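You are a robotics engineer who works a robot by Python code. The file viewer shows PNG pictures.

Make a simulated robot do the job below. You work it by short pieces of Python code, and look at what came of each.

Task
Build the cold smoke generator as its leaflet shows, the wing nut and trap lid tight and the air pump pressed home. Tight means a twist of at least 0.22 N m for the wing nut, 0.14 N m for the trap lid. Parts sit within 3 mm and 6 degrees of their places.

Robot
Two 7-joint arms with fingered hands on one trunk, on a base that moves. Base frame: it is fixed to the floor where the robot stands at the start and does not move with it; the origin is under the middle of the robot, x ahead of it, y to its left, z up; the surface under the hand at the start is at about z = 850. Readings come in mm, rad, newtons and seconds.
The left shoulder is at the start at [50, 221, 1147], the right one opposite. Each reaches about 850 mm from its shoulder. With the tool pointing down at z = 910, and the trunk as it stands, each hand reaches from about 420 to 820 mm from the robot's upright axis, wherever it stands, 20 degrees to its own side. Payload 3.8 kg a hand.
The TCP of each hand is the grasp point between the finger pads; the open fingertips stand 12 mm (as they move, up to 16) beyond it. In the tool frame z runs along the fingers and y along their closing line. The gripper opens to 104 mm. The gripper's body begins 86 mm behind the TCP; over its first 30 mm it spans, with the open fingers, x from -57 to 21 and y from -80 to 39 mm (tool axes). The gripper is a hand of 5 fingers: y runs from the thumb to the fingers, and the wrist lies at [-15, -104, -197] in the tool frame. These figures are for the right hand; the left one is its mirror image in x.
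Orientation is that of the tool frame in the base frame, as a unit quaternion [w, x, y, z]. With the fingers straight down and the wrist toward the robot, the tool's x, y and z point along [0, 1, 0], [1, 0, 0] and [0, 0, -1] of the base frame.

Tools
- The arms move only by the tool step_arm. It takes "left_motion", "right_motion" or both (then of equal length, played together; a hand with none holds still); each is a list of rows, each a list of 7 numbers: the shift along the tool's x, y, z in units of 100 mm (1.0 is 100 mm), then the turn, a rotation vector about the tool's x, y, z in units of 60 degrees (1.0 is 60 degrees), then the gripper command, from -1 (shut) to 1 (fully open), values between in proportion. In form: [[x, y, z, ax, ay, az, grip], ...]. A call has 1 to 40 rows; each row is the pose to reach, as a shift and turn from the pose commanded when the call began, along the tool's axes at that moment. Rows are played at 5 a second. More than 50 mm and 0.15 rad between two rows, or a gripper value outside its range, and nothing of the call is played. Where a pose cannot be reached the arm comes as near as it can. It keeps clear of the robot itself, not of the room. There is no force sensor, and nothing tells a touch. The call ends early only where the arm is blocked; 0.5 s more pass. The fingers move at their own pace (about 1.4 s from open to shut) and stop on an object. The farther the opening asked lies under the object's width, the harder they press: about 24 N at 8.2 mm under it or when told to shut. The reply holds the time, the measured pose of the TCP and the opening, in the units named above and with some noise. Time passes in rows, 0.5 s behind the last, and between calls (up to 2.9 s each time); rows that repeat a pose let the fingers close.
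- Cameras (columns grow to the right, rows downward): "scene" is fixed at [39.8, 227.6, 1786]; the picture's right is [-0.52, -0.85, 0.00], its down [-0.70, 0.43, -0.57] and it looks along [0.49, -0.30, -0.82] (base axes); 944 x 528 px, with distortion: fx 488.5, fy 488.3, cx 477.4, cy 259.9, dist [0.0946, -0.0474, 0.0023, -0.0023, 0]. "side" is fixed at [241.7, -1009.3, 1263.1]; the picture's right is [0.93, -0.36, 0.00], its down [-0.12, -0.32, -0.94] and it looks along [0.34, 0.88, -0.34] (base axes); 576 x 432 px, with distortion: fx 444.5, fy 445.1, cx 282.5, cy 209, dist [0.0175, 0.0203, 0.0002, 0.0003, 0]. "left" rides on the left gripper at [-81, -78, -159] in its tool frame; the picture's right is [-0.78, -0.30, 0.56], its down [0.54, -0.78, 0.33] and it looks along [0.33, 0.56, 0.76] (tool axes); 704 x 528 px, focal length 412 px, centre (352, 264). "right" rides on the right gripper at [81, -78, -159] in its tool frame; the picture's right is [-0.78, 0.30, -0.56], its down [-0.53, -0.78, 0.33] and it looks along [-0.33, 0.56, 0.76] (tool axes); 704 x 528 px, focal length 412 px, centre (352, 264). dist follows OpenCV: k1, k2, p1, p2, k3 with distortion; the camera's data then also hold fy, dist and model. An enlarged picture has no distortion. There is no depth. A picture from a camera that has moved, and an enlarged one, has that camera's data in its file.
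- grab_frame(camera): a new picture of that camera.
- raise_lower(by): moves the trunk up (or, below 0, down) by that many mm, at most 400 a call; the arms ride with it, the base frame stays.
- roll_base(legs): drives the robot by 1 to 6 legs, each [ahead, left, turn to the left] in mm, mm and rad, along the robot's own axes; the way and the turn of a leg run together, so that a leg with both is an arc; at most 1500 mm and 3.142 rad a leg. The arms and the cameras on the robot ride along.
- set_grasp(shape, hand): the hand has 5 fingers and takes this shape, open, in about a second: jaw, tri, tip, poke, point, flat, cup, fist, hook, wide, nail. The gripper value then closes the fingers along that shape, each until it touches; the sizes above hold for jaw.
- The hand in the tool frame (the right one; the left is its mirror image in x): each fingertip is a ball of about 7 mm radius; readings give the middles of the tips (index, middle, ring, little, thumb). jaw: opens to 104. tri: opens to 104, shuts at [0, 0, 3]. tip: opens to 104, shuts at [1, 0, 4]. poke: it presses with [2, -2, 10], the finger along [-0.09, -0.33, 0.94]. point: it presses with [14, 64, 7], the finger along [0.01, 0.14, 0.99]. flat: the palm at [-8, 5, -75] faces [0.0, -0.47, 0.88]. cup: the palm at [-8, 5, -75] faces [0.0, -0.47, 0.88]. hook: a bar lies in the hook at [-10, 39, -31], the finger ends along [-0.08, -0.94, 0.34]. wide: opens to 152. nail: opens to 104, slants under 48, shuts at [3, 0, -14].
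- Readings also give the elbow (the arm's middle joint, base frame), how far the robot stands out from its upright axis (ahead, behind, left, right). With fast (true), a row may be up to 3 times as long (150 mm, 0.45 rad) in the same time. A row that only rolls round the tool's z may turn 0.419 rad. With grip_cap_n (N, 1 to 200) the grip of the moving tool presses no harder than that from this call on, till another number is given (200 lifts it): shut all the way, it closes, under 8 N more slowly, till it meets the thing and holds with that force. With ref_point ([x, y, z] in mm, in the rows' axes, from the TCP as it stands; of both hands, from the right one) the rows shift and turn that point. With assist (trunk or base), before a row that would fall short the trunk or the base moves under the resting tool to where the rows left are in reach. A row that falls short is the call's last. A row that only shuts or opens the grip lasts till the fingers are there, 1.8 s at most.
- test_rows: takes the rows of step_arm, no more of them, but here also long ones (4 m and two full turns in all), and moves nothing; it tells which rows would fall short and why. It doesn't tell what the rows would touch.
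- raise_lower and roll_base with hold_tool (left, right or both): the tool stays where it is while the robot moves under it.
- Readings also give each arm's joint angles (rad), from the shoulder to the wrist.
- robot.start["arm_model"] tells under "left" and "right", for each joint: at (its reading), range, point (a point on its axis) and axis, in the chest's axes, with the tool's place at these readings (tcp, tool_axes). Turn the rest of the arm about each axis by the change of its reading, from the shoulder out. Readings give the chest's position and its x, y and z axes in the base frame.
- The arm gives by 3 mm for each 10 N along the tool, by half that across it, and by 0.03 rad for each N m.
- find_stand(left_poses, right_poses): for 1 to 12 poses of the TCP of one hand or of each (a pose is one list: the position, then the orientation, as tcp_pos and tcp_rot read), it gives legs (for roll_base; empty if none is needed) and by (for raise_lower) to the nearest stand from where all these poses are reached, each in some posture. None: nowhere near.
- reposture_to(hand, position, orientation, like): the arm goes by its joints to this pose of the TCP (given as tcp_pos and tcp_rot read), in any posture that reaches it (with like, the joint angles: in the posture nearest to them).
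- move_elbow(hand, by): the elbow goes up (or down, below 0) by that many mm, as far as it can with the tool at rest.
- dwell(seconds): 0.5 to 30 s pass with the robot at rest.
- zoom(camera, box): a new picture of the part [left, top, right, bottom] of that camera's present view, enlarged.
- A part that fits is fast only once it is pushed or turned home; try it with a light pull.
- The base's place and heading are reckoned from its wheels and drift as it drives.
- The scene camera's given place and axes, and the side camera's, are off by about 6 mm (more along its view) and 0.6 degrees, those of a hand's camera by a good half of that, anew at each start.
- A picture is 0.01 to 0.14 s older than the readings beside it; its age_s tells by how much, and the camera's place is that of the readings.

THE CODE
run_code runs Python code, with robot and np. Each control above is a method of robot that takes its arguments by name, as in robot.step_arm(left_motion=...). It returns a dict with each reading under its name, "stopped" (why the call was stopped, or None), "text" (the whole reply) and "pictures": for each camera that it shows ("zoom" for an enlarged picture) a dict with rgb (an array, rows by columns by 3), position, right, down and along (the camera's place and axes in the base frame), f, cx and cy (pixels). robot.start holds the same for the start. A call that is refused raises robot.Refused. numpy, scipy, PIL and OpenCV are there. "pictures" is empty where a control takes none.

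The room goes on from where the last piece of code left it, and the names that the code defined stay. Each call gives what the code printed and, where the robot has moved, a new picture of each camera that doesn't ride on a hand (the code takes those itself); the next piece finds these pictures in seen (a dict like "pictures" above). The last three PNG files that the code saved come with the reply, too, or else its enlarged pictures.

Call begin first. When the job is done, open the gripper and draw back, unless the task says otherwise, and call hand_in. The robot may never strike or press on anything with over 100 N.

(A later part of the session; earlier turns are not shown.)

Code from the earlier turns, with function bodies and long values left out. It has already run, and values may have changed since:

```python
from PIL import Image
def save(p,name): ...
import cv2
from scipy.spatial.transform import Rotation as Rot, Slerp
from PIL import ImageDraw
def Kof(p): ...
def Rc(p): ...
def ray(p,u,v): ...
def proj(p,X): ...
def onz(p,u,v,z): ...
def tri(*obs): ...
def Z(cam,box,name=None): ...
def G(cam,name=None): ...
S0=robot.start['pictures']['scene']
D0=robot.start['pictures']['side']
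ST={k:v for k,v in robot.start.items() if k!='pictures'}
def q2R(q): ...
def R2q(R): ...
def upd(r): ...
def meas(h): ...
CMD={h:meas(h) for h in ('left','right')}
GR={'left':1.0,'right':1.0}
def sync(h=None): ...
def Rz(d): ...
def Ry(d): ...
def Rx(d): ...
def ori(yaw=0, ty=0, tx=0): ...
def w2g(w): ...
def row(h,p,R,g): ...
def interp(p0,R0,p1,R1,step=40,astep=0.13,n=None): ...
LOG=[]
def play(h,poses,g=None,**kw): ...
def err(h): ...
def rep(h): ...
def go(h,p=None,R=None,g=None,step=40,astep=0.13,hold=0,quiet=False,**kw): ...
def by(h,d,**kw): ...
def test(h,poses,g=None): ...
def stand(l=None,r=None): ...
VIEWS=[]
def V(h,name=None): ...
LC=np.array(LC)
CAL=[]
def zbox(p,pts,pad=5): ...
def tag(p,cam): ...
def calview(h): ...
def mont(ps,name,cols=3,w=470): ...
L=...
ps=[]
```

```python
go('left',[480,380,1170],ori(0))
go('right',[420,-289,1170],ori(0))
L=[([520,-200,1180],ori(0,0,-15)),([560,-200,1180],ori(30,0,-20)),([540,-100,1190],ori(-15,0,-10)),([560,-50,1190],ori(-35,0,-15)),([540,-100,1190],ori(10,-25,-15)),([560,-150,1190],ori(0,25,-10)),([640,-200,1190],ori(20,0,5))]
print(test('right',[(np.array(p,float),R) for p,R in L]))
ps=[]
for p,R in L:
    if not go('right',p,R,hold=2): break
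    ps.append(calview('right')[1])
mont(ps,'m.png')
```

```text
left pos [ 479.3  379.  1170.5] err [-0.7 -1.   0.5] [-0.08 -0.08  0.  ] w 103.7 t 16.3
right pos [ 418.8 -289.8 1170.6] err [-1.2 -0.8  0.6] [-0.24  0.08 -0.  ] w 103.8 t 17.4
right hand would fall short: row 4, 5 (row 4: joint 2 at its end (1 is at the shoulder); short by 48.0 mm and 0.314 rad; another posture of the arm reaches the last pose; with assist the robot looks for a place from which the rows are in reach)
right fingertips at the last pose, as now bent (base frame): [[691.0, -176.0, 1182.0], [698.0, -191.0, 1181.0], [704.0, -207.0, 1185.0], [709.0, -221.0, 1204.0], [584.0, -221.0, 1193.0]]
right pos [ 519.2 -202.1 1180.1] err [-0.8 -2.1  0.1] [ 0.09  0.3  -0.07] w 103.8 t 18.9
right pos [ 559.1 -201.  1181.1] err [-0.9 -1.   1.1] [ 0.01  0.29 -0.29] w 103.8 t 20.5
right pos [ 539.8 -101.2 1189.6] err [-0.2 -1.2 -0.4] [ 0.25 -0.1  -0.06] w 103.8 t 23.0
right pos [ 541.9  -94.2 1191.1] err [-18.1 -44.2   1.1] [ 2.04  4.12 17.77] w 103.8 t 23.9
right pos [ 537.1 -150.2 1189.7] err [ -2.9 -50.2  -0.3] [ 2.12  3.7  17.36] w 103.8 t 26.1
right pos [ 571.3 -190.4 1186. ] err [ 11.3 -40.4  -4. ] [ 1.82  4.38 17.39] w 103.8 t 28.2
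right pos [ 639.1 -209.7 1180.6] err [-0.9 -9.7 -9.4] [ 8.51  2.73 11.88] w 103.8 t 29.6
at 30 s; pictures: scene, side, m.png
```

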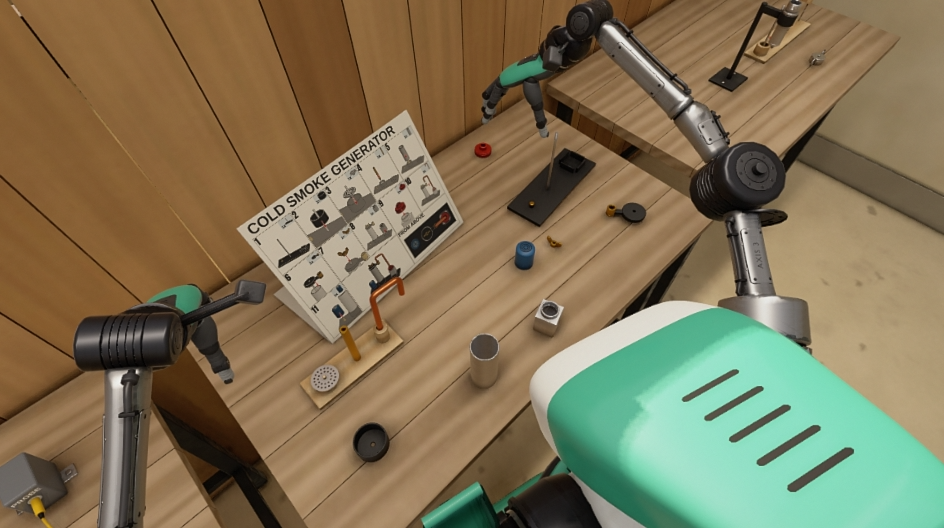

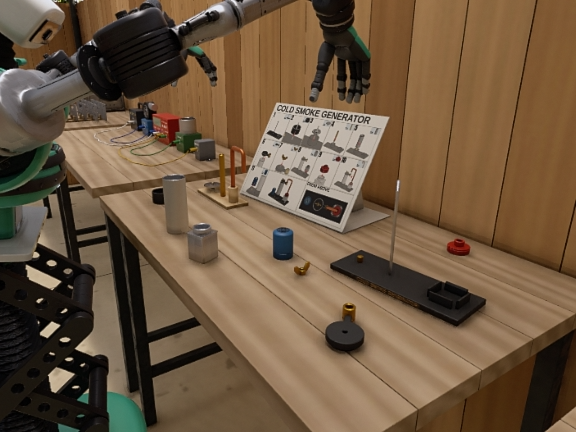

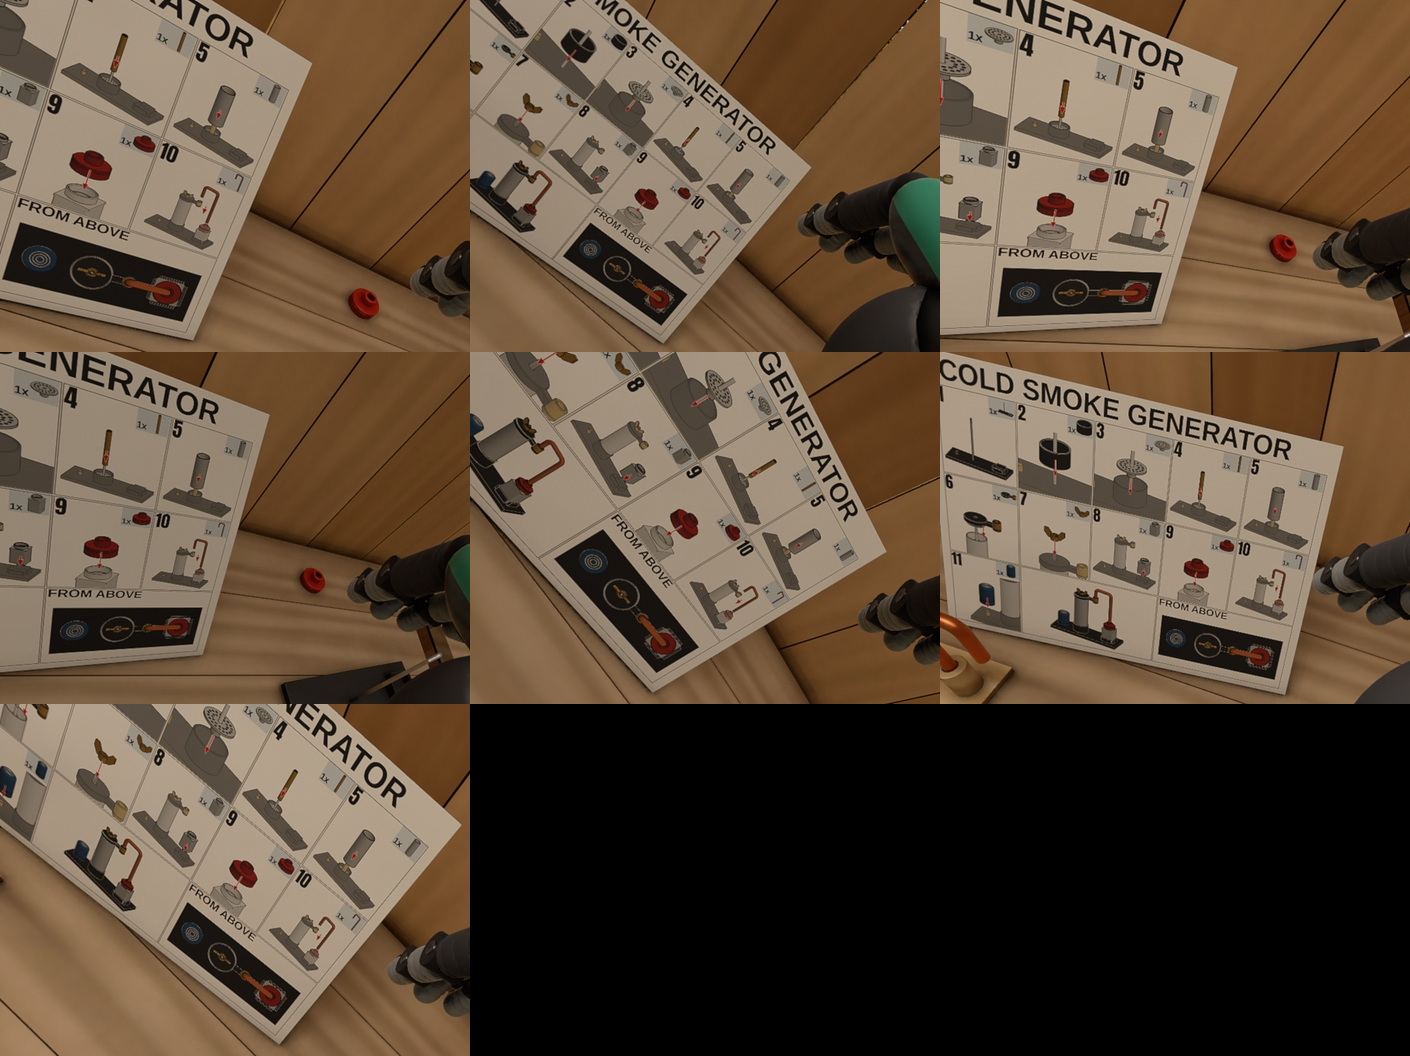

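```python
print(LOG[-4]); sync('right')
def play(h,poses,g=None,check=True,**kw):
    if g is None: g=GR[h]
    gs=list(g) if hasattr(g,'__len__') else [g]*len(poses)
    for i in range(0,len(poses),40):
        ch=poses[i:i+40]; cg=gs[i:i+40]
        rows=[row(h,p,R,gg) for (p,R),gg in zip(ch,cg)]
        if check and 'assist' not in kw:
            t=robot.test_rows(**{h+'_motion':rows})['text']
            if not t.startswith('every row'):
                print('NOT PLAYED:',t.split('\n')[0]); return False
        r=upd(robot.step_arm(**{h+'_motion':rows},**kw)); GR[h]=cg[-1]
        LOG.append(r['text'])
        CMD[h]=(np.array(ch[-1][0],float),ch[-1][1])
        extra=[l for l in r['text'].split('\n') if not l.startswith(('clock','left_','right_','trunk travel','robot x','stands out','chest ','left joints allow','right joints allow'))]
        if extra: print('MSG',extra)
        if r['stopped'] or 'short' in r['text']:
            print('STOPPED',r['stopped']); sync(h); return False
    return True
# leaflet frame
ex=(LC[1]-LC[0]+LC[2]-LC[3]);ex[2]=0;ex/=np.linalg.norm(ex)
ey=(LC[3]-LC[0]+LC[2]-LC[1]);ey-=ex*(ex@ey);ey/=np.linalg.norm(ey)
LR=np.array([ex,ey,np.cross(ex,ey)]).T; LO=LC[0].copy()
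print(np.linalg.norm(LC[1]-LC[0]),np.linalg.norm(LC[3]-LC[0]))
SC=2.0
def Hmat(p,O=None,R=None):
    O=LO if O is None else O; R=LR if R is None else R
    return Kof(p)@Rc(p).T@np.c_[R[:,0]/SC,R[:,1]/SC,O-np.array(p['position'])]
def rect(p,H=None):
    g=cv2.cvtColor(p['rgb'],cv2.COLOR_RGB2GRAY)
    return cv2.warpPerspective(g,Hmat(p) if H is None else H,(860,620),flags=cv2.INTER_CUBIC|cv2.WARP_INVERSE_MAP)
CAL[0]=tag(Z('scene',zbox(S0,LC)),'scene');CAL[1]=tag(Z('side',zbox(D0,LC)),'side')
mont([np.dstack([rect(p)]*3) for p in CAL],'m.png',cols=4,w=350)
```

```text
clock: 23.9
left_tcp_pos: [481.7, 379.7, 1171.1]
left_tcp_rot: [0.0, 0.708, 0.706, -0.002]
left_gripper_width: 103.7
left_shape: jaw
left_fingertips: [[-5.5, 58.0, 3.0], [11.2, 58.7, 4.8], [28.2, 60.5, 0.3], [43.8, 56.3, -18.0], [0.6, -59.2, 2.5]]
left_joint angles: [2.512, 1.381, -1.803, 1.812, 1.583, -1.487, 0.426]
left_elbow: [109.9, 503.3, 1203.2]
right_tcp_pos: [541.9, -94.2, 1191.1]
right_tcp_rot: [0.073, 0.802, 0.591, 0.054]
right_gripper_width: 103.8
right_shape: jaw
right_fingertips: [[6.3, 57.5, 2.6], [-11.3, 58.5, 4.1], [-27.9, 58.5, -0.2], [-43.4, 57.2, -19.2], [-0.4, -58.9, 2.4]]
right_joint angles: [-0.848, 2.56, 1.531, 1.747, 1.274, -1.649, 1.391]
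right_elbow: [267.2, -356.2, 1290.2]
right hand out of reach, approached as far as the arm can: row 1 (row 1: joint 2 at its end (1 is at the shoulder); short by 12.0 mm and 0.07 rad)
right joints allow a turn about the tool's z of: [0.0, -1.92]
trunk travel left (down, up): [-225.0, 231.0]
robot x, y, heading: [1.3, 0.9, -0.002]
stands out: [610.0, 316.0, 567.0, 420.0]
chest position: [10.4, 0.5, 1153.5]
chest axes: [[0.9904, 0.0, -0.1386], [0.0, 1.0, -0.0001], [0.1386, 0.0001, 0.9904]]
420.4431817060635 299.1909578477659
at 30 s; pictures: m.png
```

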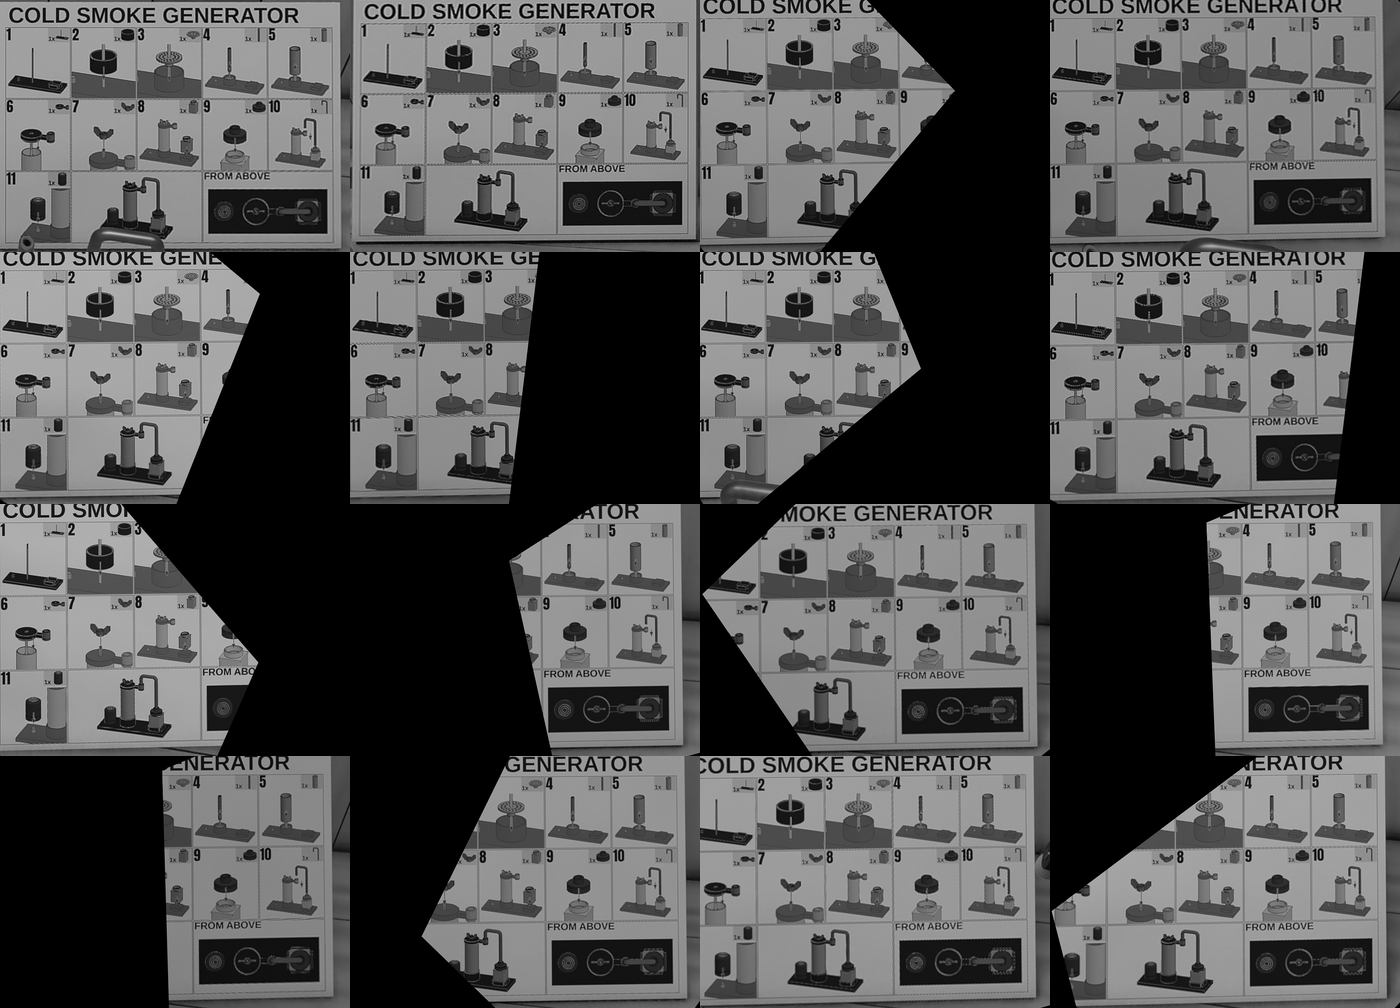

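```python
from scipy.optimize import least_squares
REF=rect(CAL[1])
def nrm(g): return cv2.normalize(g,None,0,255,cv2.NORM_MINMAX)
sift=cv2.SIFT_create(3000)
kR,dR=sift.detectAndCompute(nrm(REF),None)
msk=np.zeros_like(REF);msk[20:575,35:825]=255
FP=cv2.goodFeaturesToTrack(cv2.GaussianBlur(REF,(0,0),1.2),130,0.05,28,mask=msk,blockSize=9).reshape(-1,2).round().astype(int)
def match(p):
    H0=Hmat(p); I=rect(p,H0)
    k,d=sift.detectAndCompute(nrm(I),None)
    m=[a for a,b in cv2.BFMatcher().knnMatch(dR,d,k=2) if a.distance<0.8*b.distance]
    A=np.float32([kR[a.queryIdx].pt for a in m]);B=np.float32([k[a.trainIdx].pt for a in m])
    s=np.linalg.norm(A-B,axis=1)<90
    Hh,inl=cv2.findHomography(A[s],B[s],cv2.RANSAC,2.5)
    H=H0@Hh; I=cv2.GaussianBlur(rect(p,H).astype(np.float32),(0,0),1.0); Rf=cv2.GaussianBlur(REF.astype(np.float32),(0,0),1.0)
    valid=cv2.warpPerspective(np.ones(p['rgb'].shape[:2],np.uint8),H,(860,620),flags=cv2.INTER_NEAREST|cv2.WARP_INVERSE_MAP)
    out={};w=14;s=5
    for j,(x,y) in enumerate(FP):
        if y-w-s<0 or x-w-s<0 or valid[y-w-s:y+w+s+1,x-w-s:x+w+s+1].min()==0: continue
        c=cv2.matchTemplate(I[y-w-s:y+w+s+1,x-w-s:x+w+s+1],Rf[y-w:y+w+1,x-w:x+w+1],cv2.TM_CCOEFF_NORMED)
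        iy,ix=np.unravel_index(c.argmax(),c.shape)
        if c.max()<0.9 or ix in(0,2*s) or iy in(0,2*s): continue
        dx=0.5*(c[iy,ix-1]-c[iy,ix+1])/(c[iy,ix-1]-2*c[iy,ix]+c[iy,ix+1]);dy=0.5*(c[iy-1,ix]-c[iy+1,ix])/(c[iy-1,ix]-2*c[iy,ix]+c[iy+1,ix])
        q=H@np.array([x+ix-s+dx,y+iy-s+dy,1]); out[j]=q[:2]/q[2]
    return out
MT=[match(p) for p in CAL]; print([len(m) for m in MT])
CAMS=['scene','side','left','right']
def corr(p,c):
    q=dict(p); R=Rc(p); q['position']=np.array(p['position'])+R@c[:3]; R2=R@Rot.from_rotvec(np.radians(c[3:6])).as_matrix()
    q['right'],q['down'],q['along']=R2[:,0],R2[:,1],R2[:,2]; return q
def lpts(x):
    # leaflet pose (6) + homography correction (8, small)
    uv=FP/SC; u=(uv[:,0]-210)/210; v=(uv[:,1]-150)/210
    U=uv[:,0]+x[6]*u+x[7]*v+x[9]*u*u+x[10]*u*v; Vv=uv[:,1]+x[7]*u+x[8]*v+x[9]*u*v+x[10]*v*v
    R=LR@Rot.from_rotvec(np.radians(x[3:6])).as_matrix()
    return LO+x[:3]+np.c_[U,Vv,0*U]@R.T
nv=len(CAL)
def resid(x):
    P=lpts(x[24:35]); r=[]
    for i,(p,m) in enumerate(zip(CAL,MT)):
        k=CAMS.index(p['cam']); c=x[6*k:6*k+6].copy(); 
        if k>=2: c=c+x[35+6*i:41+6*i]
        q=corr(p,c); js=list(m); r.append(((proj(q,P[js])-np.array([m[j] for j in js]))/0.5).ravel())
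    r.append(x[:12]/np.array([6,6,10,.6,.6,.6]*2)); r.append(x[12:24]/np.array([3,3,5,.35,.35,.35]*2))
    r.append(x[35:]/np.array([.5,.5,.5,.1,.1,.1]*nv))
    return np.concatenate(r)
sol=least_squares(resid,np.zeros(35+6*nv),loss='soft_l1')
x=sol.x; print(x[:24].reshape(4,6)); print(x[24:35]); print(x[35:].reshape(-1,6)); print(np.sqrt(np.mean(sol.fun**2)))
cov=np.linalg.inv(sol.jac.T@sol.jac); print(np.sqrt(np.diag(cov))[:35])
```

```text
[127, 130, 71, 130, 82, 65, 62, 112, 68, 50, 104, 58, 59, 80, 128, 87]
[[ 1.23  0.24 -3.85  0.46 -0.48 -0.47]
 [-4.05  0.05  0.7   0.31 -0.09 -0.27]
 [ 1.75  0.55  8.02  0.3   0.09 -0.15]
 [-0.53 -2.71  7.79  0.06  0.41  0.27]]
[-4.99 11.45  4.45 -0.29 -0.75 -0.4  -0.76  1.05  1.79  0.43 -0.62]
[[-0.    0.    0.    0.   -0.    0.  ]
 [ 0.    0.   -0.    0.   -0.   -0.  ]
 [ 0.05  0.02 -0.63  0.06  0.06  0.03]
 [-0.4   0.3  -1.3   0.03  0.05  0.03]
 [-0.18  0.47 -0.14 -0.08 -0.09 -0.07]
 [-0.19  0.21  0.25 -0.06 -0.05  0.03]
 [ 0.1  -0.1   0.42  0.01  0.02 -0.06]
 [ 0.91 -0.37  1.17  0.06  0.    0.07]
 [ 0.13 -0.65  0.03 -0.   -0.   -0.05]
 [ 0.38  0.13 -0.43 -0.04  0.02  0.02]
 [ 0.27  0.05 -0.04  0.01 -0.04  0.04]
 [-0.02 -0.04 -0.16  0.02  0.03  0.  ]
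 [-0.44 -0.14  0.14  0.03 -0.02  0.  ]
 [-0.03  0.2   0.3  -0.06 -0.   -0.07]
 [ 0.19 -0.48  0.3   0.01 -0.02  0.05]
 [-0.5   0.1  -0.09  0.02  0.06 -0.03]]
0.22135087777427775
[1.87 1.78 2.62 0.1  0.1  0.09 2.06 1.84 3.05 0.08 0.1  0.08 0.89 0.78 0.97 0.09 0.09 0.09 0.84 0.76 1.09 0.08 0.1  0.09 0.7  0.58 0.92 0.07 0.09 0.08 0.56
 0.03 0.57 0.06 0.06]
at 30 s; pictures: none, as the robot has not moved
```

```python
def resid(x):
    P=lpts(x[24:35]); r=[]
    for i,(p,m) in enumerate(zip(CAL,MT)):
        k=CAMS.index(p['cam']); c=x[6*k:6*k+6].copy(); 
        if k>=2: c=c+x[35+6*i:41+6*i]
        q=corr(p,c); js=list(m); r.append(((proj(q,P[js])-np.array([m[j] for j in js]))/0.2).ravel())
    r.append(x[:12]/np.array([6,6,10,.6,.6,.6]*2)); r.append(x[12:24]/np.array([3,3,7,.35,.35,.35]*2))
    r.append(x[35:]/np.array([.5,.5,.5,.07,.07,.07]*nv))
    return np.concatenate(r)
sol=least_squares(resid,x,loss='soft_l1');x=sol.x;print(x[:24].reshape(4,6),x[24:35])
CC={c:x[6*k:6*k+6].copy() for k,c in enumerate(CAMS)}; LP=lpts(x[24:35]); XCAL=x.copy()
Z0,G0=Z,G
def Z(cam,box,name=None):
    p=tag(Z0(cam,box,name),cam); q=corr(p,CC[cam]); q['raw']=p; return q
def G(cam,name=None):
    p=tag(G0(cam,name),cam); q=corr(p,CC[cam]); q['raw']=p; return q
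FULL={'scene':corr(S0,CC['scene']),'side':corr(D0,CC['side'])}
def ZA(cam,X,size,name=None):
    # zoom around 3D point X, with a field 'size' mm high
    p=FULL[cam] if cam in FULL else G(cam)
    H,W=p['rgb'].shape[:2]; uv=proj(p,X); d=np.linalg.norm(np.array(X)-p['position'])
    hh=max(size*p['f']/d/2,H/16); hw=hh*W/H
    u=np.clip(uv[0],hw,W-hw); v=np.clip(uv[1],hh,H-hh)
    return Z(cam,[u-hw,v-hh,u+hw,v+hh],name)
def circ(c,r,n=48,ax=None):
    t=np.linspace(0,2*np.pi,n+1); P=np.c_[r*np.cos(t),r*np.sin(t),0*t]
    if ax is not None: P=P@ax.T
    return np.array(c)+P
def view(p,X=None,size=None,lines=(),pts=(),name=None,out=700,gam=1.0,grid=True):
    # crop around X, upscale, overlay
    H,W=p['rgb'].shape[:2]
    if X is None: x0,y0,x1,y1=0,0,W,H
    else:
        uv=proj(p,X) if len(X)==3 else np.array(X,float)
        hh=size*p['f']/((np.array(X)-p['position'])@p['along'])/2 if len(X)==3 else size/2
        x0,y0,x1,y1=[int(round(a)) for a in (uv[0]-hh,uv[1]-hh,uv[0]+hh,uv[1]+hh)]
    s=out/(x1-x0)
    rgb=(255*(p['rgb']/255.)**gam).astype(np.uint8)
    im=Image.fromarray(rgb).crop((x0,y0,x1,y1)).resize((out,int(round((y1-y0)*s))),Image.BICUBIC)
    d=ImageDraw.Draw(im); T=lambda uv:((np.atleast_2d(uv)+0.5-[x0,y0])*s-0.5)
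    cols=[(0,255,0),(255,0,255),(0,255,255),(255,255,0),(255,60,60)]
    for k,l in enumerate(lines):
        for a in T(proj(p,l)): d.rectangle([a[0]-.5,a[1]-.5,a[0]+.5,a[1]+.5],fill=cols[k%5])
    for k,q in enumerate(pts):
        a=T(proj(p,q))[0]; d.line([a[0]-5,a[1],a[0]+5,a[1]],fill=cols[k%5]); d.line([a[0],a[1]-5,a[0],a[1]+5],fill=cols[k%5])
    if grid:
        stp=[q for q in (5,10,20,50,100,200) if q*s>=60][0]
        for u in range(-(-x0//stp)*stp,x1,stp): a=T([u,0])[0][0]; d.line([a,0,a,6],fill='white'); d.text((a+2,6),str(u),fill='white')
        for v in range(-(-y0//stp)*stp,y1,stp): a=T([0,v])[0][1]; d.line([0,a,6,a],fill='white'); d.text((8,a-5),str(v),fill='white')
    if name: im.save(name)
    return im
def seg(a,b,n=30): return np.linspace(np.array(a,float),np.array(b,float),n)
go('right',[620,-400,1170],ori(0,0,10),hold=1)
pR=G('right','r.png')
a=ZA('scene',[695,-380,950],260,'z1.png'); b=ZA('side',[695,-380,950],240,'z2.png')
```

```text
[[ 1.47  0.65 -3.78  0.46 -0.49 -0.44]
 [-4.73  0.59  0.68  0.33 -0.06 -0.27]
 [ 1.9   0.8   8.1   0.32  0.09 -0.13]
 [-0.7  -2.42  7.85  0.06  0.42  0.3 ]] [-4.98 11.41  4.3  -0.27 -0.73 -0.38 -0.74  1.04  1.81  0.43 -0.61]
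right pos [ 618.8 -398.3 1168.3] err [-1.2  1.7 -1.7] [ 0.24 -0.02 -0.1 ] w 103.8 t 31.3
at 31 s; pictures: scene, side, r.png, z1.png, z2.png
```

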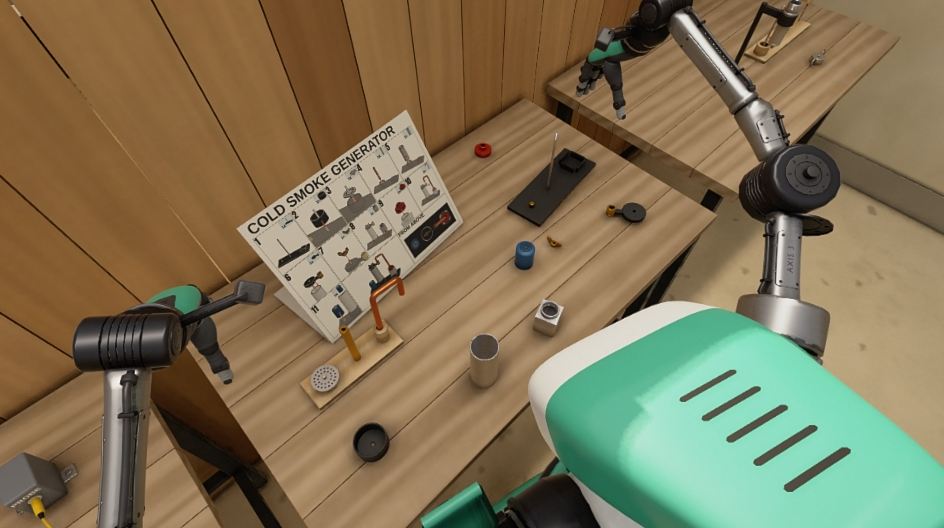

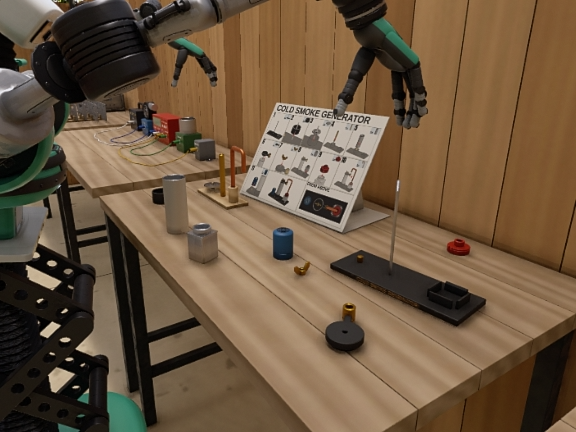

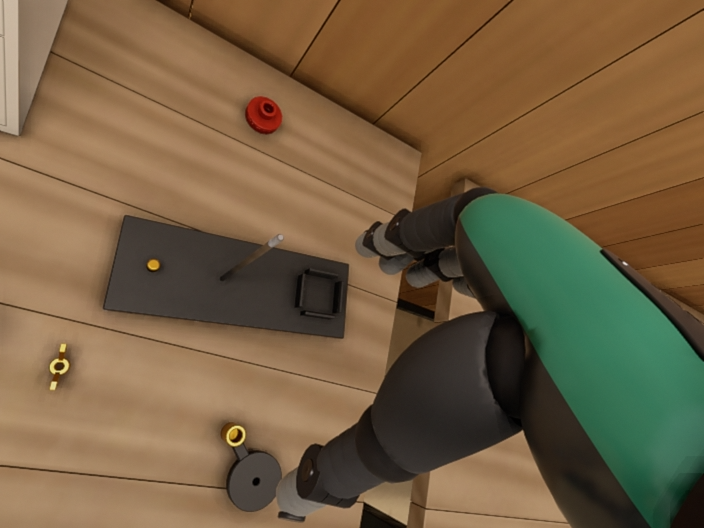

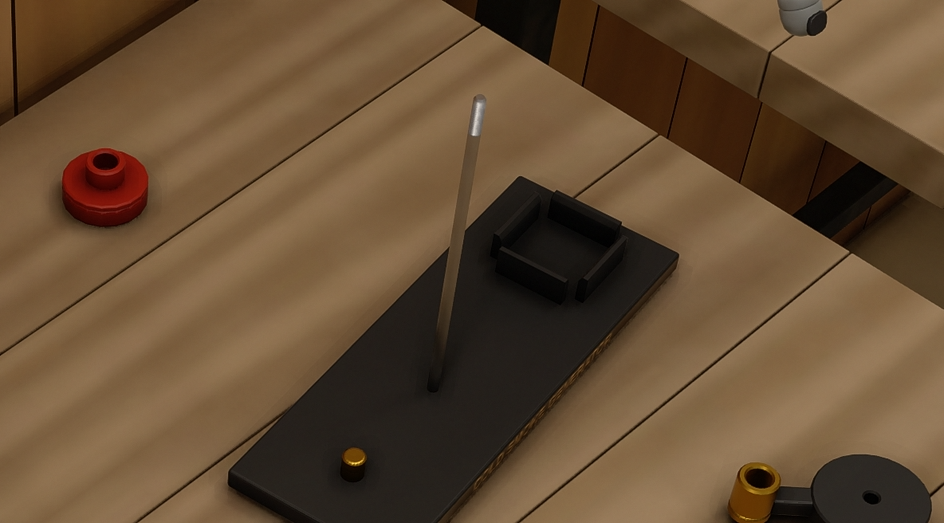

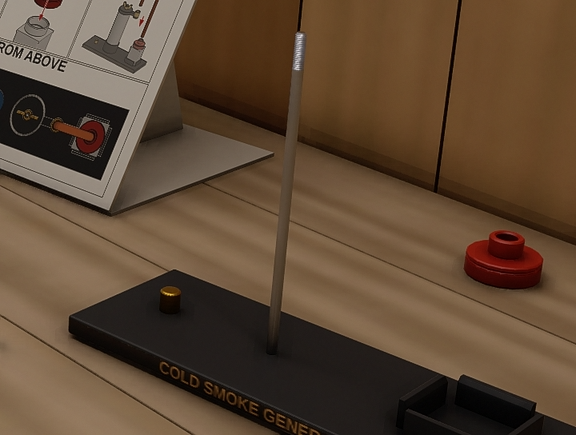

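```python
c=Z('right',[90,180,370,390],'z3.png')
for n,A,B,C in [('rodtop',(479,97),(301,33),(280,237)),('rodbase',(433,388),(272,352),(223,277)),('nipple top',(354,456),(170.5,290),(153.5,264.5)),('lid top',(105.5,160.5),(507,237),(268.5,108))]:
    print(n,tri((a,*A),(b,*B),(pR,*C)),tri((a,*A),(b,*B)))
d=Z('right',[25,330,105,400],'z1.png')
e=Z('right',[190,410,320,520],'z2.png')
```

```text
rodtop (array([ 699.48, -370.39, 1049.16]), array([0.14, 0.45, 0.56])) (array([ 699.23, -370.16, 1049.11]), array([0.13, 0.13]))
rodbase (array([ 700.45, -370.62,  863.3 ]), array([1.53, 0.78, 1.97])) (array([ 699.03, -370.75,  863.57]), array([0.44, 0.44]))
nipple top (array([ 673.06, -303.42,  876.05]), array([0.61, 0.43, 0.82])) (array([ 672.55, -303.21,  876.17]), array([0.26, 0.26]))
lid top (array([ 916.68, -308.53,  875.98]), array([0.78, 0.43, 1.12])) (array([ 916.08, -308.35,  875.82]), array([0.23, 0.23]))
at 31 s; pictures: z3.png, z1.png, z2.png
```

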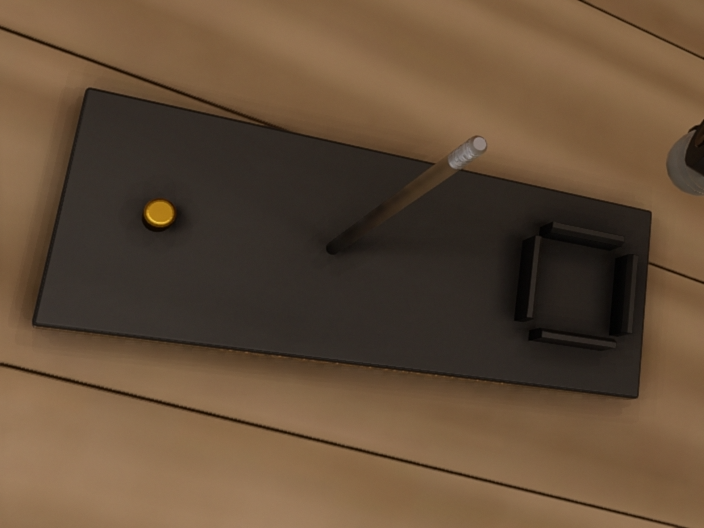

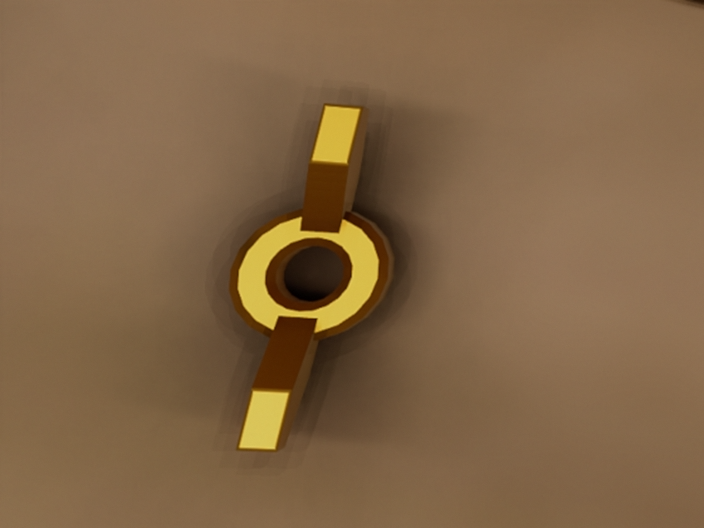

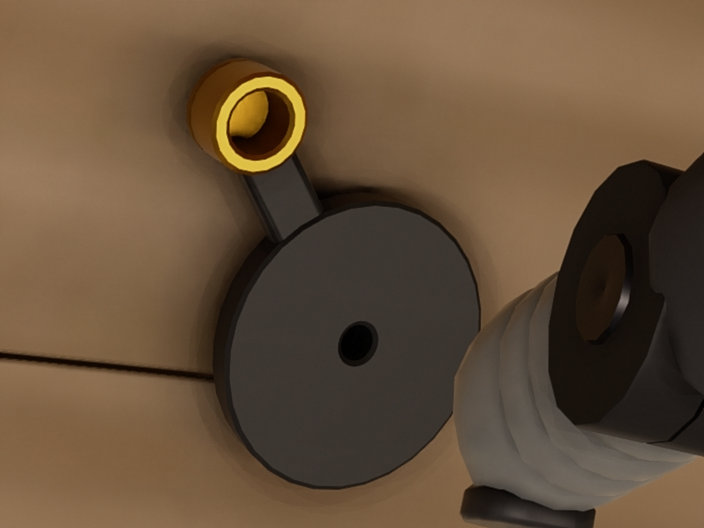

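```python
a1=ZA('scene',[345,275,870],110);b1=ZA('side',[345,275,870],110)
a2=ZA('scene',[505,300,875],110);b2=ZA('side',[505,300,875],110)
a3=ZA('scene',[540,170,950],240);b3=ZA('side',[540,170,950],260)
mont([a1,b1],'z1.png',2,700);mont([a2,b2],'z2.png',2,700);mont([a3,b3],'z3.png',2,700)
for p in (a1,b1,a2,b2,a3,b3): print(p['f'],p['rgb'].shape)
```

```text
3935.2 (523, 944, 3)
3572.3 (435, 576, 3)
3887.5 (523, 944, 3)
3560.2 (435, 576, 3)
2140.0 (523, 944, 3)
2099.8 (435, 576, 3)
at 31 s; pictures: z1.png, z2.png, z3.png
```

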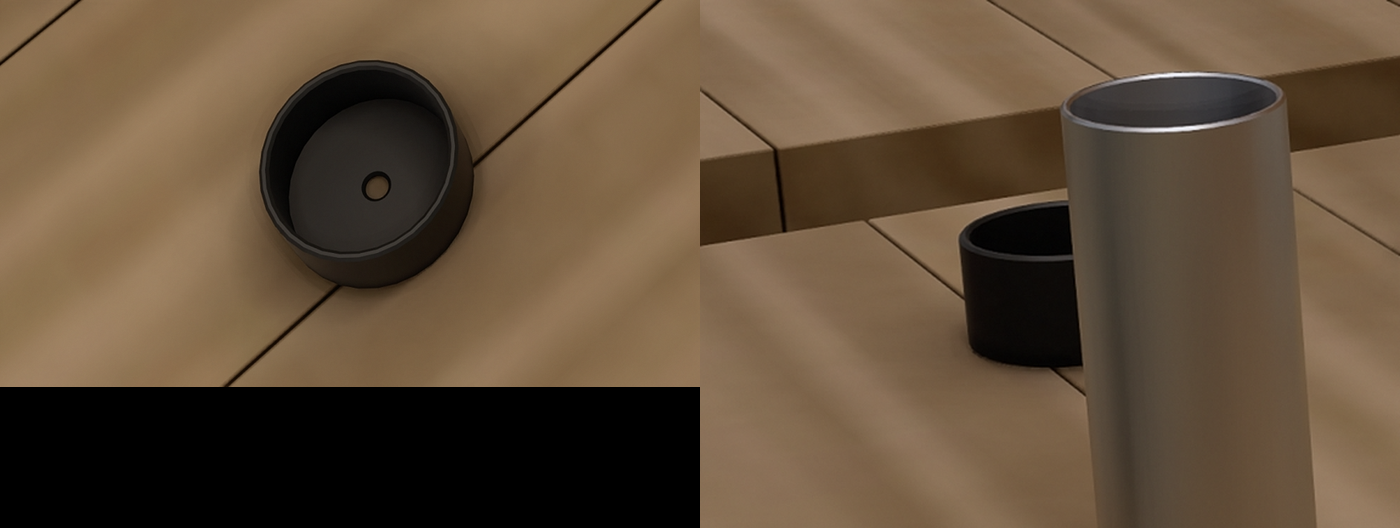

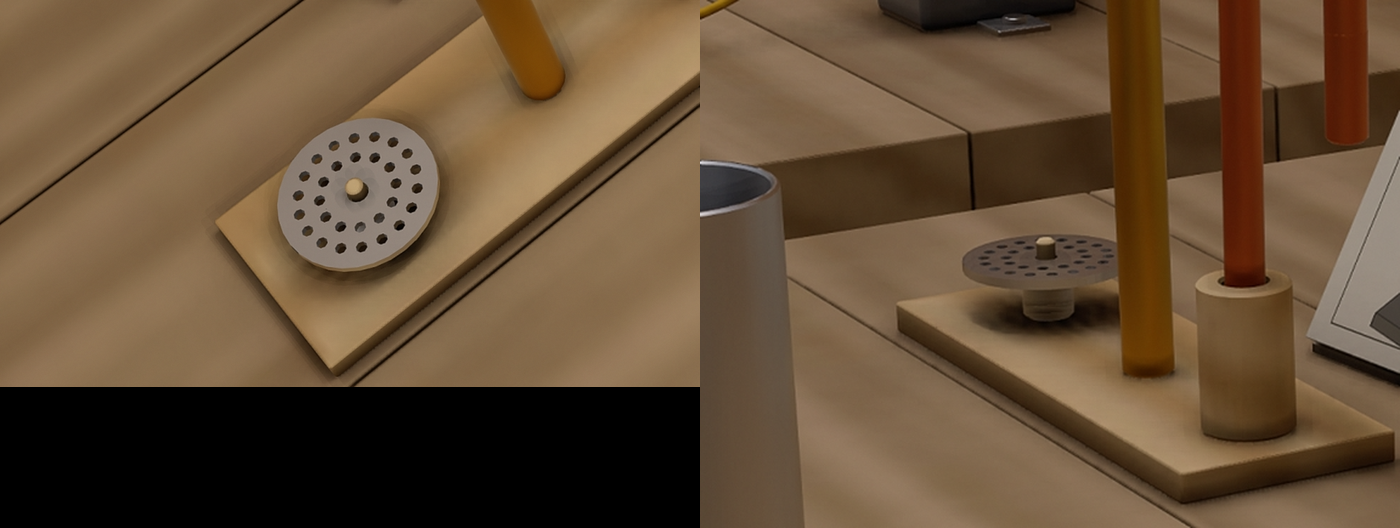

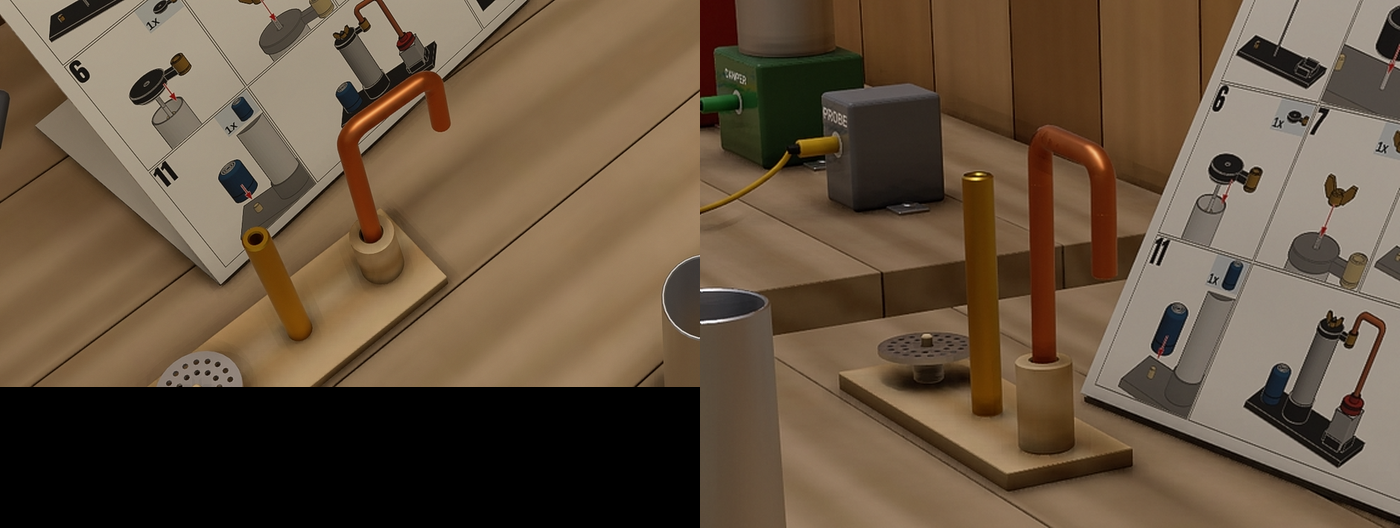

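```python
from scipy.ndimage import map_coordinates
def edgepts(p,P,k,thr=2.0,sig=0.9,pol=0):
    if '_g' not in p: p['_g']=cv2.GaussianBlur(255*(p['rgb'].astype(np.float32)/255)**0.7,(0,0),sig)
    uv=proj(p,P); t=np.gradient(uv,axis=0); t/=np.linalg.norm(t,axis=1)[:,None]+1e-9; n=np.c_[-t[:,1],t[:,0]]
    s=np.arange(-k-1,k+1.01,0.25); Q=uv[:,None,:]+n[:,None,:]*s[None,:,None]
    I=np.stack([map_coordinates(p['_g'][:,:,c],[Q[...,1],Q[...,0]],order=3 if False else 1,mode='nearest') for c in range(3)],-1)
    g=np.linalg.norm(I[:,8:]-I[:,:-8],axis=2)/2; ss=s[4:-4]
    j=(g*np.exp(-(ss/k)**2*0.5)).argmax(1); ok=(g[np.arange(len(j)),j]>thr)&(j>0)&(j<len(ss)-1)
    return uv+n*ss[j][:,None],n,ok
def arc(p,c,r,part='all',n=60,ax=None):
    A=np.eye(3) if ax is None else ax
    d=A.T@(np.array(p['position'])-c); a0=np.arctan2(d[1],d[0])
    lo,hi={'all':(-180,180),'front':(-80,80),'back':(100,260)}.get(part,part) if isinstance(part,str) else part
    t=a0+np.radians(np.linspace(lo,hi,n)); return np.array(c)+np.c_[r*np.cos(t),r*np.sin(t),0*t]@A.T
def sil(p,c0,c1,r,side,n=30):
    c0=np.array(c0,float);c1=np.array(c1,float); a=(c1-c0)/np.linalg.norm(c1-c0); d=np.array(p['position'])-c0; d-=a*(a@d); D=np.linalg.norm(d); d/=D
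    w=d*r/D+side*np.cross(a,d)*np.sqrt(1-(r/D)**2); return seg(c0+w*r,c1+w*r,n)
def efit(model,x0,ks=(6,4,3,2,2),prior=None,thr=2.0):
    x=np.array(x0,float);x0=x.copy()
    for k in ks:
        E=[edgepts(p,P,k,thr) for p,P in model(x)]
        def f(x):
            r=[(((proj(p,P)-e)*n).sum(1))[ok] for (p,P),(e,n,ok) in zip(model(x),E)]
            if prior is not None: r.append((x-x0)/np.array(prior))
            return np.concatenate(r)
        s=least_squares(f,x,loss='cauchy',f_scale=max(0.5,k/4)); x=s.x
    print('fit',x,'med res',np.median(np.abs(s.fun)).round(2),'n',len(s.fun)); return x
def showfit(model,x,X,size,name,out=450,gam=0.7):
    M=model(x); ps=[]
    for p,_ in M:
        if not any(p is q for q in ps): ps.append(p)
    ims=[view(p,X,size,[P for q,P in M if q is p],out=out,gam=gam,grid=False) for p in ps]
    if name: mont(ims,name,len(ims),out)
    return ims
sa=944/700; sb=576/700
print('cup hole',onz(a1,376*sa,186*sa,853), 'rim',onz(a1,360*sa,160*sa,882))
print('peg top',tri((a2,355*sa,186*sa),(b2,346*sb,241*sb)))
print('grate c',tri((a2,358*sa,193*sa),(b2,347*sb,256*sb)))
print('brass top',tri((a3,256*sa,238*sa),(b3,277*sb,176*sb)))
print('brass bot',tri((a3,299*sa,328*sa),(b3,287*sb,411*sb)))
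print('sock top',tri((a3,372*sa,237*sa),(b3,344*sb,360*sb)))
print('pipe short end',tri((a3,441*sa,124*sa),(b3,404*sb,274*sb)))
print('rack corners',tri((a2,216*sa,222*sa),(b2,999*sb-700*sb+0,275*sb)),tri((a2,333*sa,366*sa),(b2,197*sb,302*sb)),tri((a3,445*sa,277*sa),(b3,309*sb,475*sb)))
```

```text
cup hole [349.61 267.07 853.  ] rim [349.44 266.93 882.  ]
peg top (array([503.03, 295.41, 883.56]), array([0.49, 0.49]))
grate c (array([503.03, 295.8 , 878.45]), array([0.67, 0.67]))
brass top (array([518.78, 227.1 , 984.08]), array([0.1, 0.1]))
brass bot (array([519.14, 227.42, 860.91]), array([0.39, 0.39]))
sock top (array([532.62, 164.52, 903.52]), array([1.48, 1.48]))
pipe short end (array([547.55, 101.09, 961.93]), array([0.2, 0.2]))
rack corners (array([508.32, 340.79, 866.53]), array([12.95, 12.95])) (array([460.28, 325.41, 859.45]), array([0.38, 0.38])) (array([506.36, 132.79, 857.97]), array([0.34, 0.34]))
at 31 s; pictures: none, as the robot has not moved
```

```python
TZ=850.
def mcup(x):
    c=np.array([x[0],x[1],x[2]]);c0=np.array([x[0],x[1],x[4]])
    return [(a1,arc(a1,c,x[3],'back')),(a1,arc(a1,c0,x[3],'front')),(a1,arc(a1,c,x[5],'front')),(b1,arc(b1,c,x[3],(180,270))),(b1,arc(b1,c0,x[3],(-80,0))),(b1,sil(b1,c0,c,x[3],-1))]
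xc=efit(mcup,[349.5,267,884,28.5,850,26]); i1=showfit(mcup,xc,[349,267,867],100,None)
def mgr(x):
    c=np.array(x[:3]); c2=c-[0,0,x[4]]
    return [(a2,arc(a2,c,x[3],'back')),(a2,arc(a2,c2,x[3],'front')),(b2,arc(b2,c,x[3],(150,270))),(b2,arc(b2,c2,x[3],(-85,45))),(b2,sil(b2,c-[0,0,16],c-[0,0,11],x[5],1)),(b2,sil(b2,c-[0,0,16],c-[0,0,11],x[5],-1))]
xg=efit(mgr,[503,295.6,878,23,3,8]); i2=showfit(mgr,xg,[503,295,875],80,None)
a4=ZA('scene',[365,22,920],170);b4=ZA('side',[365,22,920],170)
def mch(x):
    c=np.array(x[:3]);c0=np.array([x[0],x[1],x[4]]);o=[]
    for p in(a4,b4): o+=[(p,arc(p,c,x[3],'back')),(p,arc(p,c0,x[3],'front')),(p,sil(p,c0,c,x[3],1)),(p,sil(p,c0,c,x[3],-1))]
    return o
t=tri((FULL['scene'],484,346),(FULL['side'],174,178));print(t)
xch=efit(mch,[*t[0],25,850]); i3=showfit(mch,xch,[365,22,920],170,None)
mont(i1+i2+i3,'m.png',3,450)
```

```text
fit [349.74 267.13 882.95  29.81 850.06  27.81] med res 0.25 n 329
fit [502.09 290.46 880.1   25.92   3.01   8.08] med res 0.24 n 247
(array([358.4 ,  25.49, 982.55]), array([0.7, 0.7]))
fit [357.41  25.42 983.24  25.97 849.43] med res 0.38 n 341
at 31 s; pictures: m.png
```

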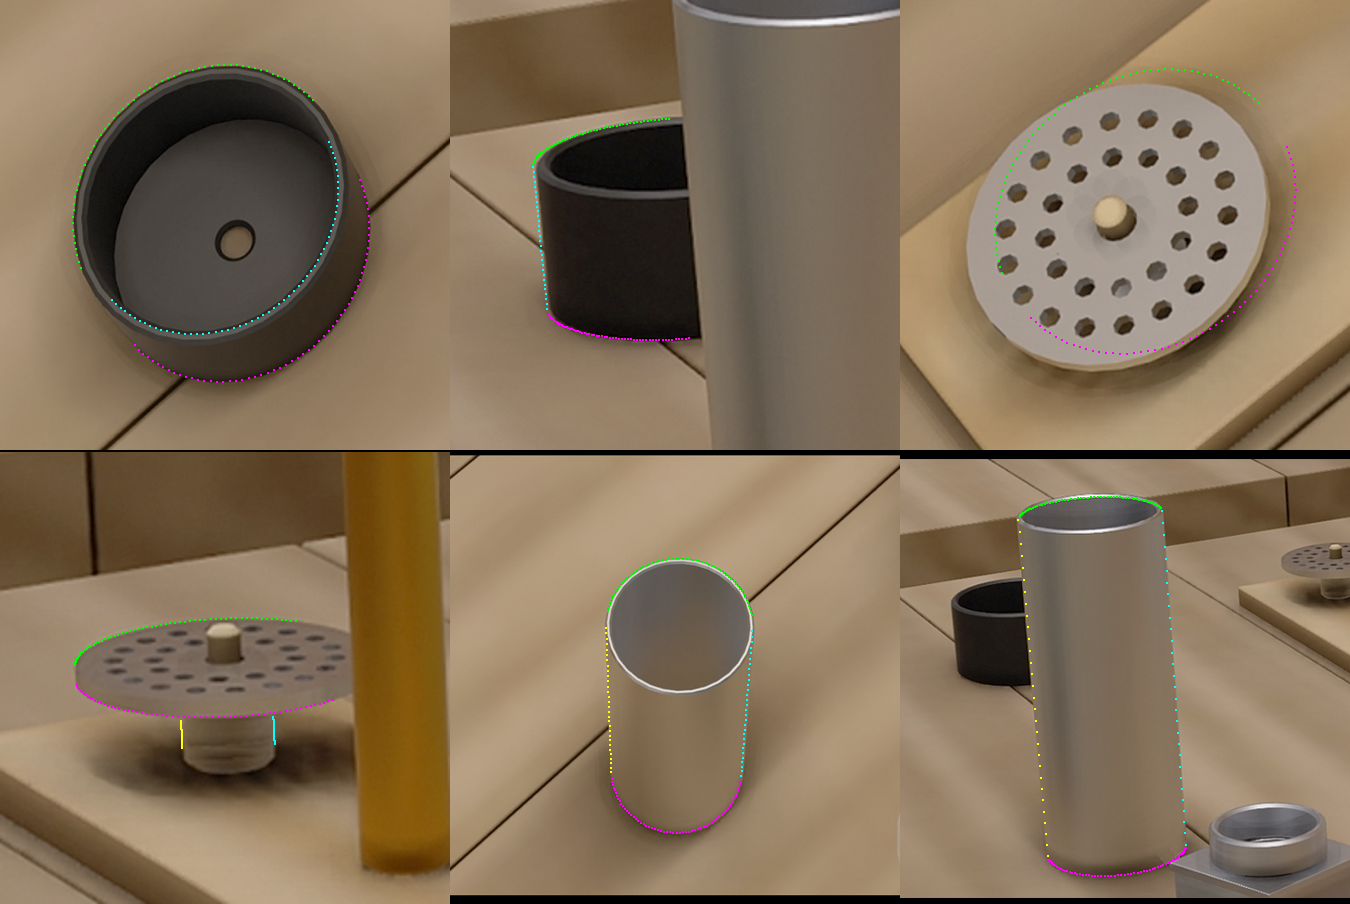

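```python
xg=efit(mgr,[503,295.6,878,25.7,3,8],ks=(3,2,2),prior=[1,1,1,1,1,1])
go('right',[560,-480,1100],ori(0),hold=1)
def shape(h,s):
    r=upd(robot.set_grasp(shape=s,hand=h)); GR[h]=1.0; return r
def grip(h,w,n=1,**kw):
    g=-1 if w is None else w2g(w)
    play(h,[CMD[h]]*n,g,check=False,**kw); print(h,'w',ST[h+'_gripper_width'],ST[h+'_fingertips'])
ims=[]
for s in ('tri','tip','jaw'):
    shape('right',s); print(s,ST['right_fingertips'])
    for w in (60,14):
        grip('right',w)
        ims.append(view(ZA('side',[540,-480,1150],220),[540,-480,1150],220,out=450,grid=False,gam=0.7))
mont(ims[0::2]+ims[1::2],'m.png',3,450)
```

```text
fit [502.81 295.84 878.36  26.13   2.85   8.33] med res 0.26 n 303
right pos [ 561.2 -478.3 1098.7] err [ 1.2  1.7 -1.3] [ 0.    0.16 -0.16] w 103.8 t 33.0
tri [[7.6, 57.6, 3.2], [-8.9, 59.0, 3.8], [-24.7, -7.1, -51.7], [-35.4, -8.7, -55.2], [-0.4, -58.9, 2.4]]
right w 58.5 [[7.4, 37.5, 4.3], [-8.1, 36.3, 3.8], [-25.2, -6.7, -56.0], [-36.2, -9.5, -62.1], [-0.3, -37.6, 2.7]]
right w 16.1 [[8.2, 11.9, 3.1], [-8.7, 12.9, 2.7], [-25.2, -6.7, -56.0], [-35.6, -8.0, -62.8], [0.7, -11.6, 1.8]]
tip [[0.8, 58.0, 1.8], [-8.7, -4.5, -45.8], [-25.2, -7.7, -55.5], [-36.7, -8.4, -63.2], [-0.3, -58.7, 1.7]]
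right w 61.4 [[0.1, 36.5, 3.9], [-9.7, -3.6, -47.1], [-25.2, -7.7, -55.5], [-36.7, -8.4, -63.2], [0.0, -38.4, 2.8]]
right w 10.9 [[1.4, 11.5, 3.7], [-9.7, -3.6, -47.1], [-24.8, -7.3, -56.3], [-36.2, -8.2, -62.0], [0.2, -13.7, 3.2]]
jaw [[4.5, 54.2, 4.0], [-11.6, 56.9, 3.6], [-26.9, 54.5, 1.4], [-43.0, 47.8, -14.0], [0.4, -57.8, 1.6]]
right w 60.6 [[5.9, 37.6, 3.5], [-10.7, 37.6, 3.6], [-26.3, 38.4, -0.4], [-43.0, 40.4, -12.1], [-0.3, -36.4, 2.7]]
right w 14.9 [[5.5, 14.2, 3.5], [-11.2, 13.9, 3.6], [-27.3, 14.2, -0.4], [-41.8, 17.3, -12.1], [0.4, -14.7, 2.9]]
at 45 s; pictures: scene, side, m.png
```

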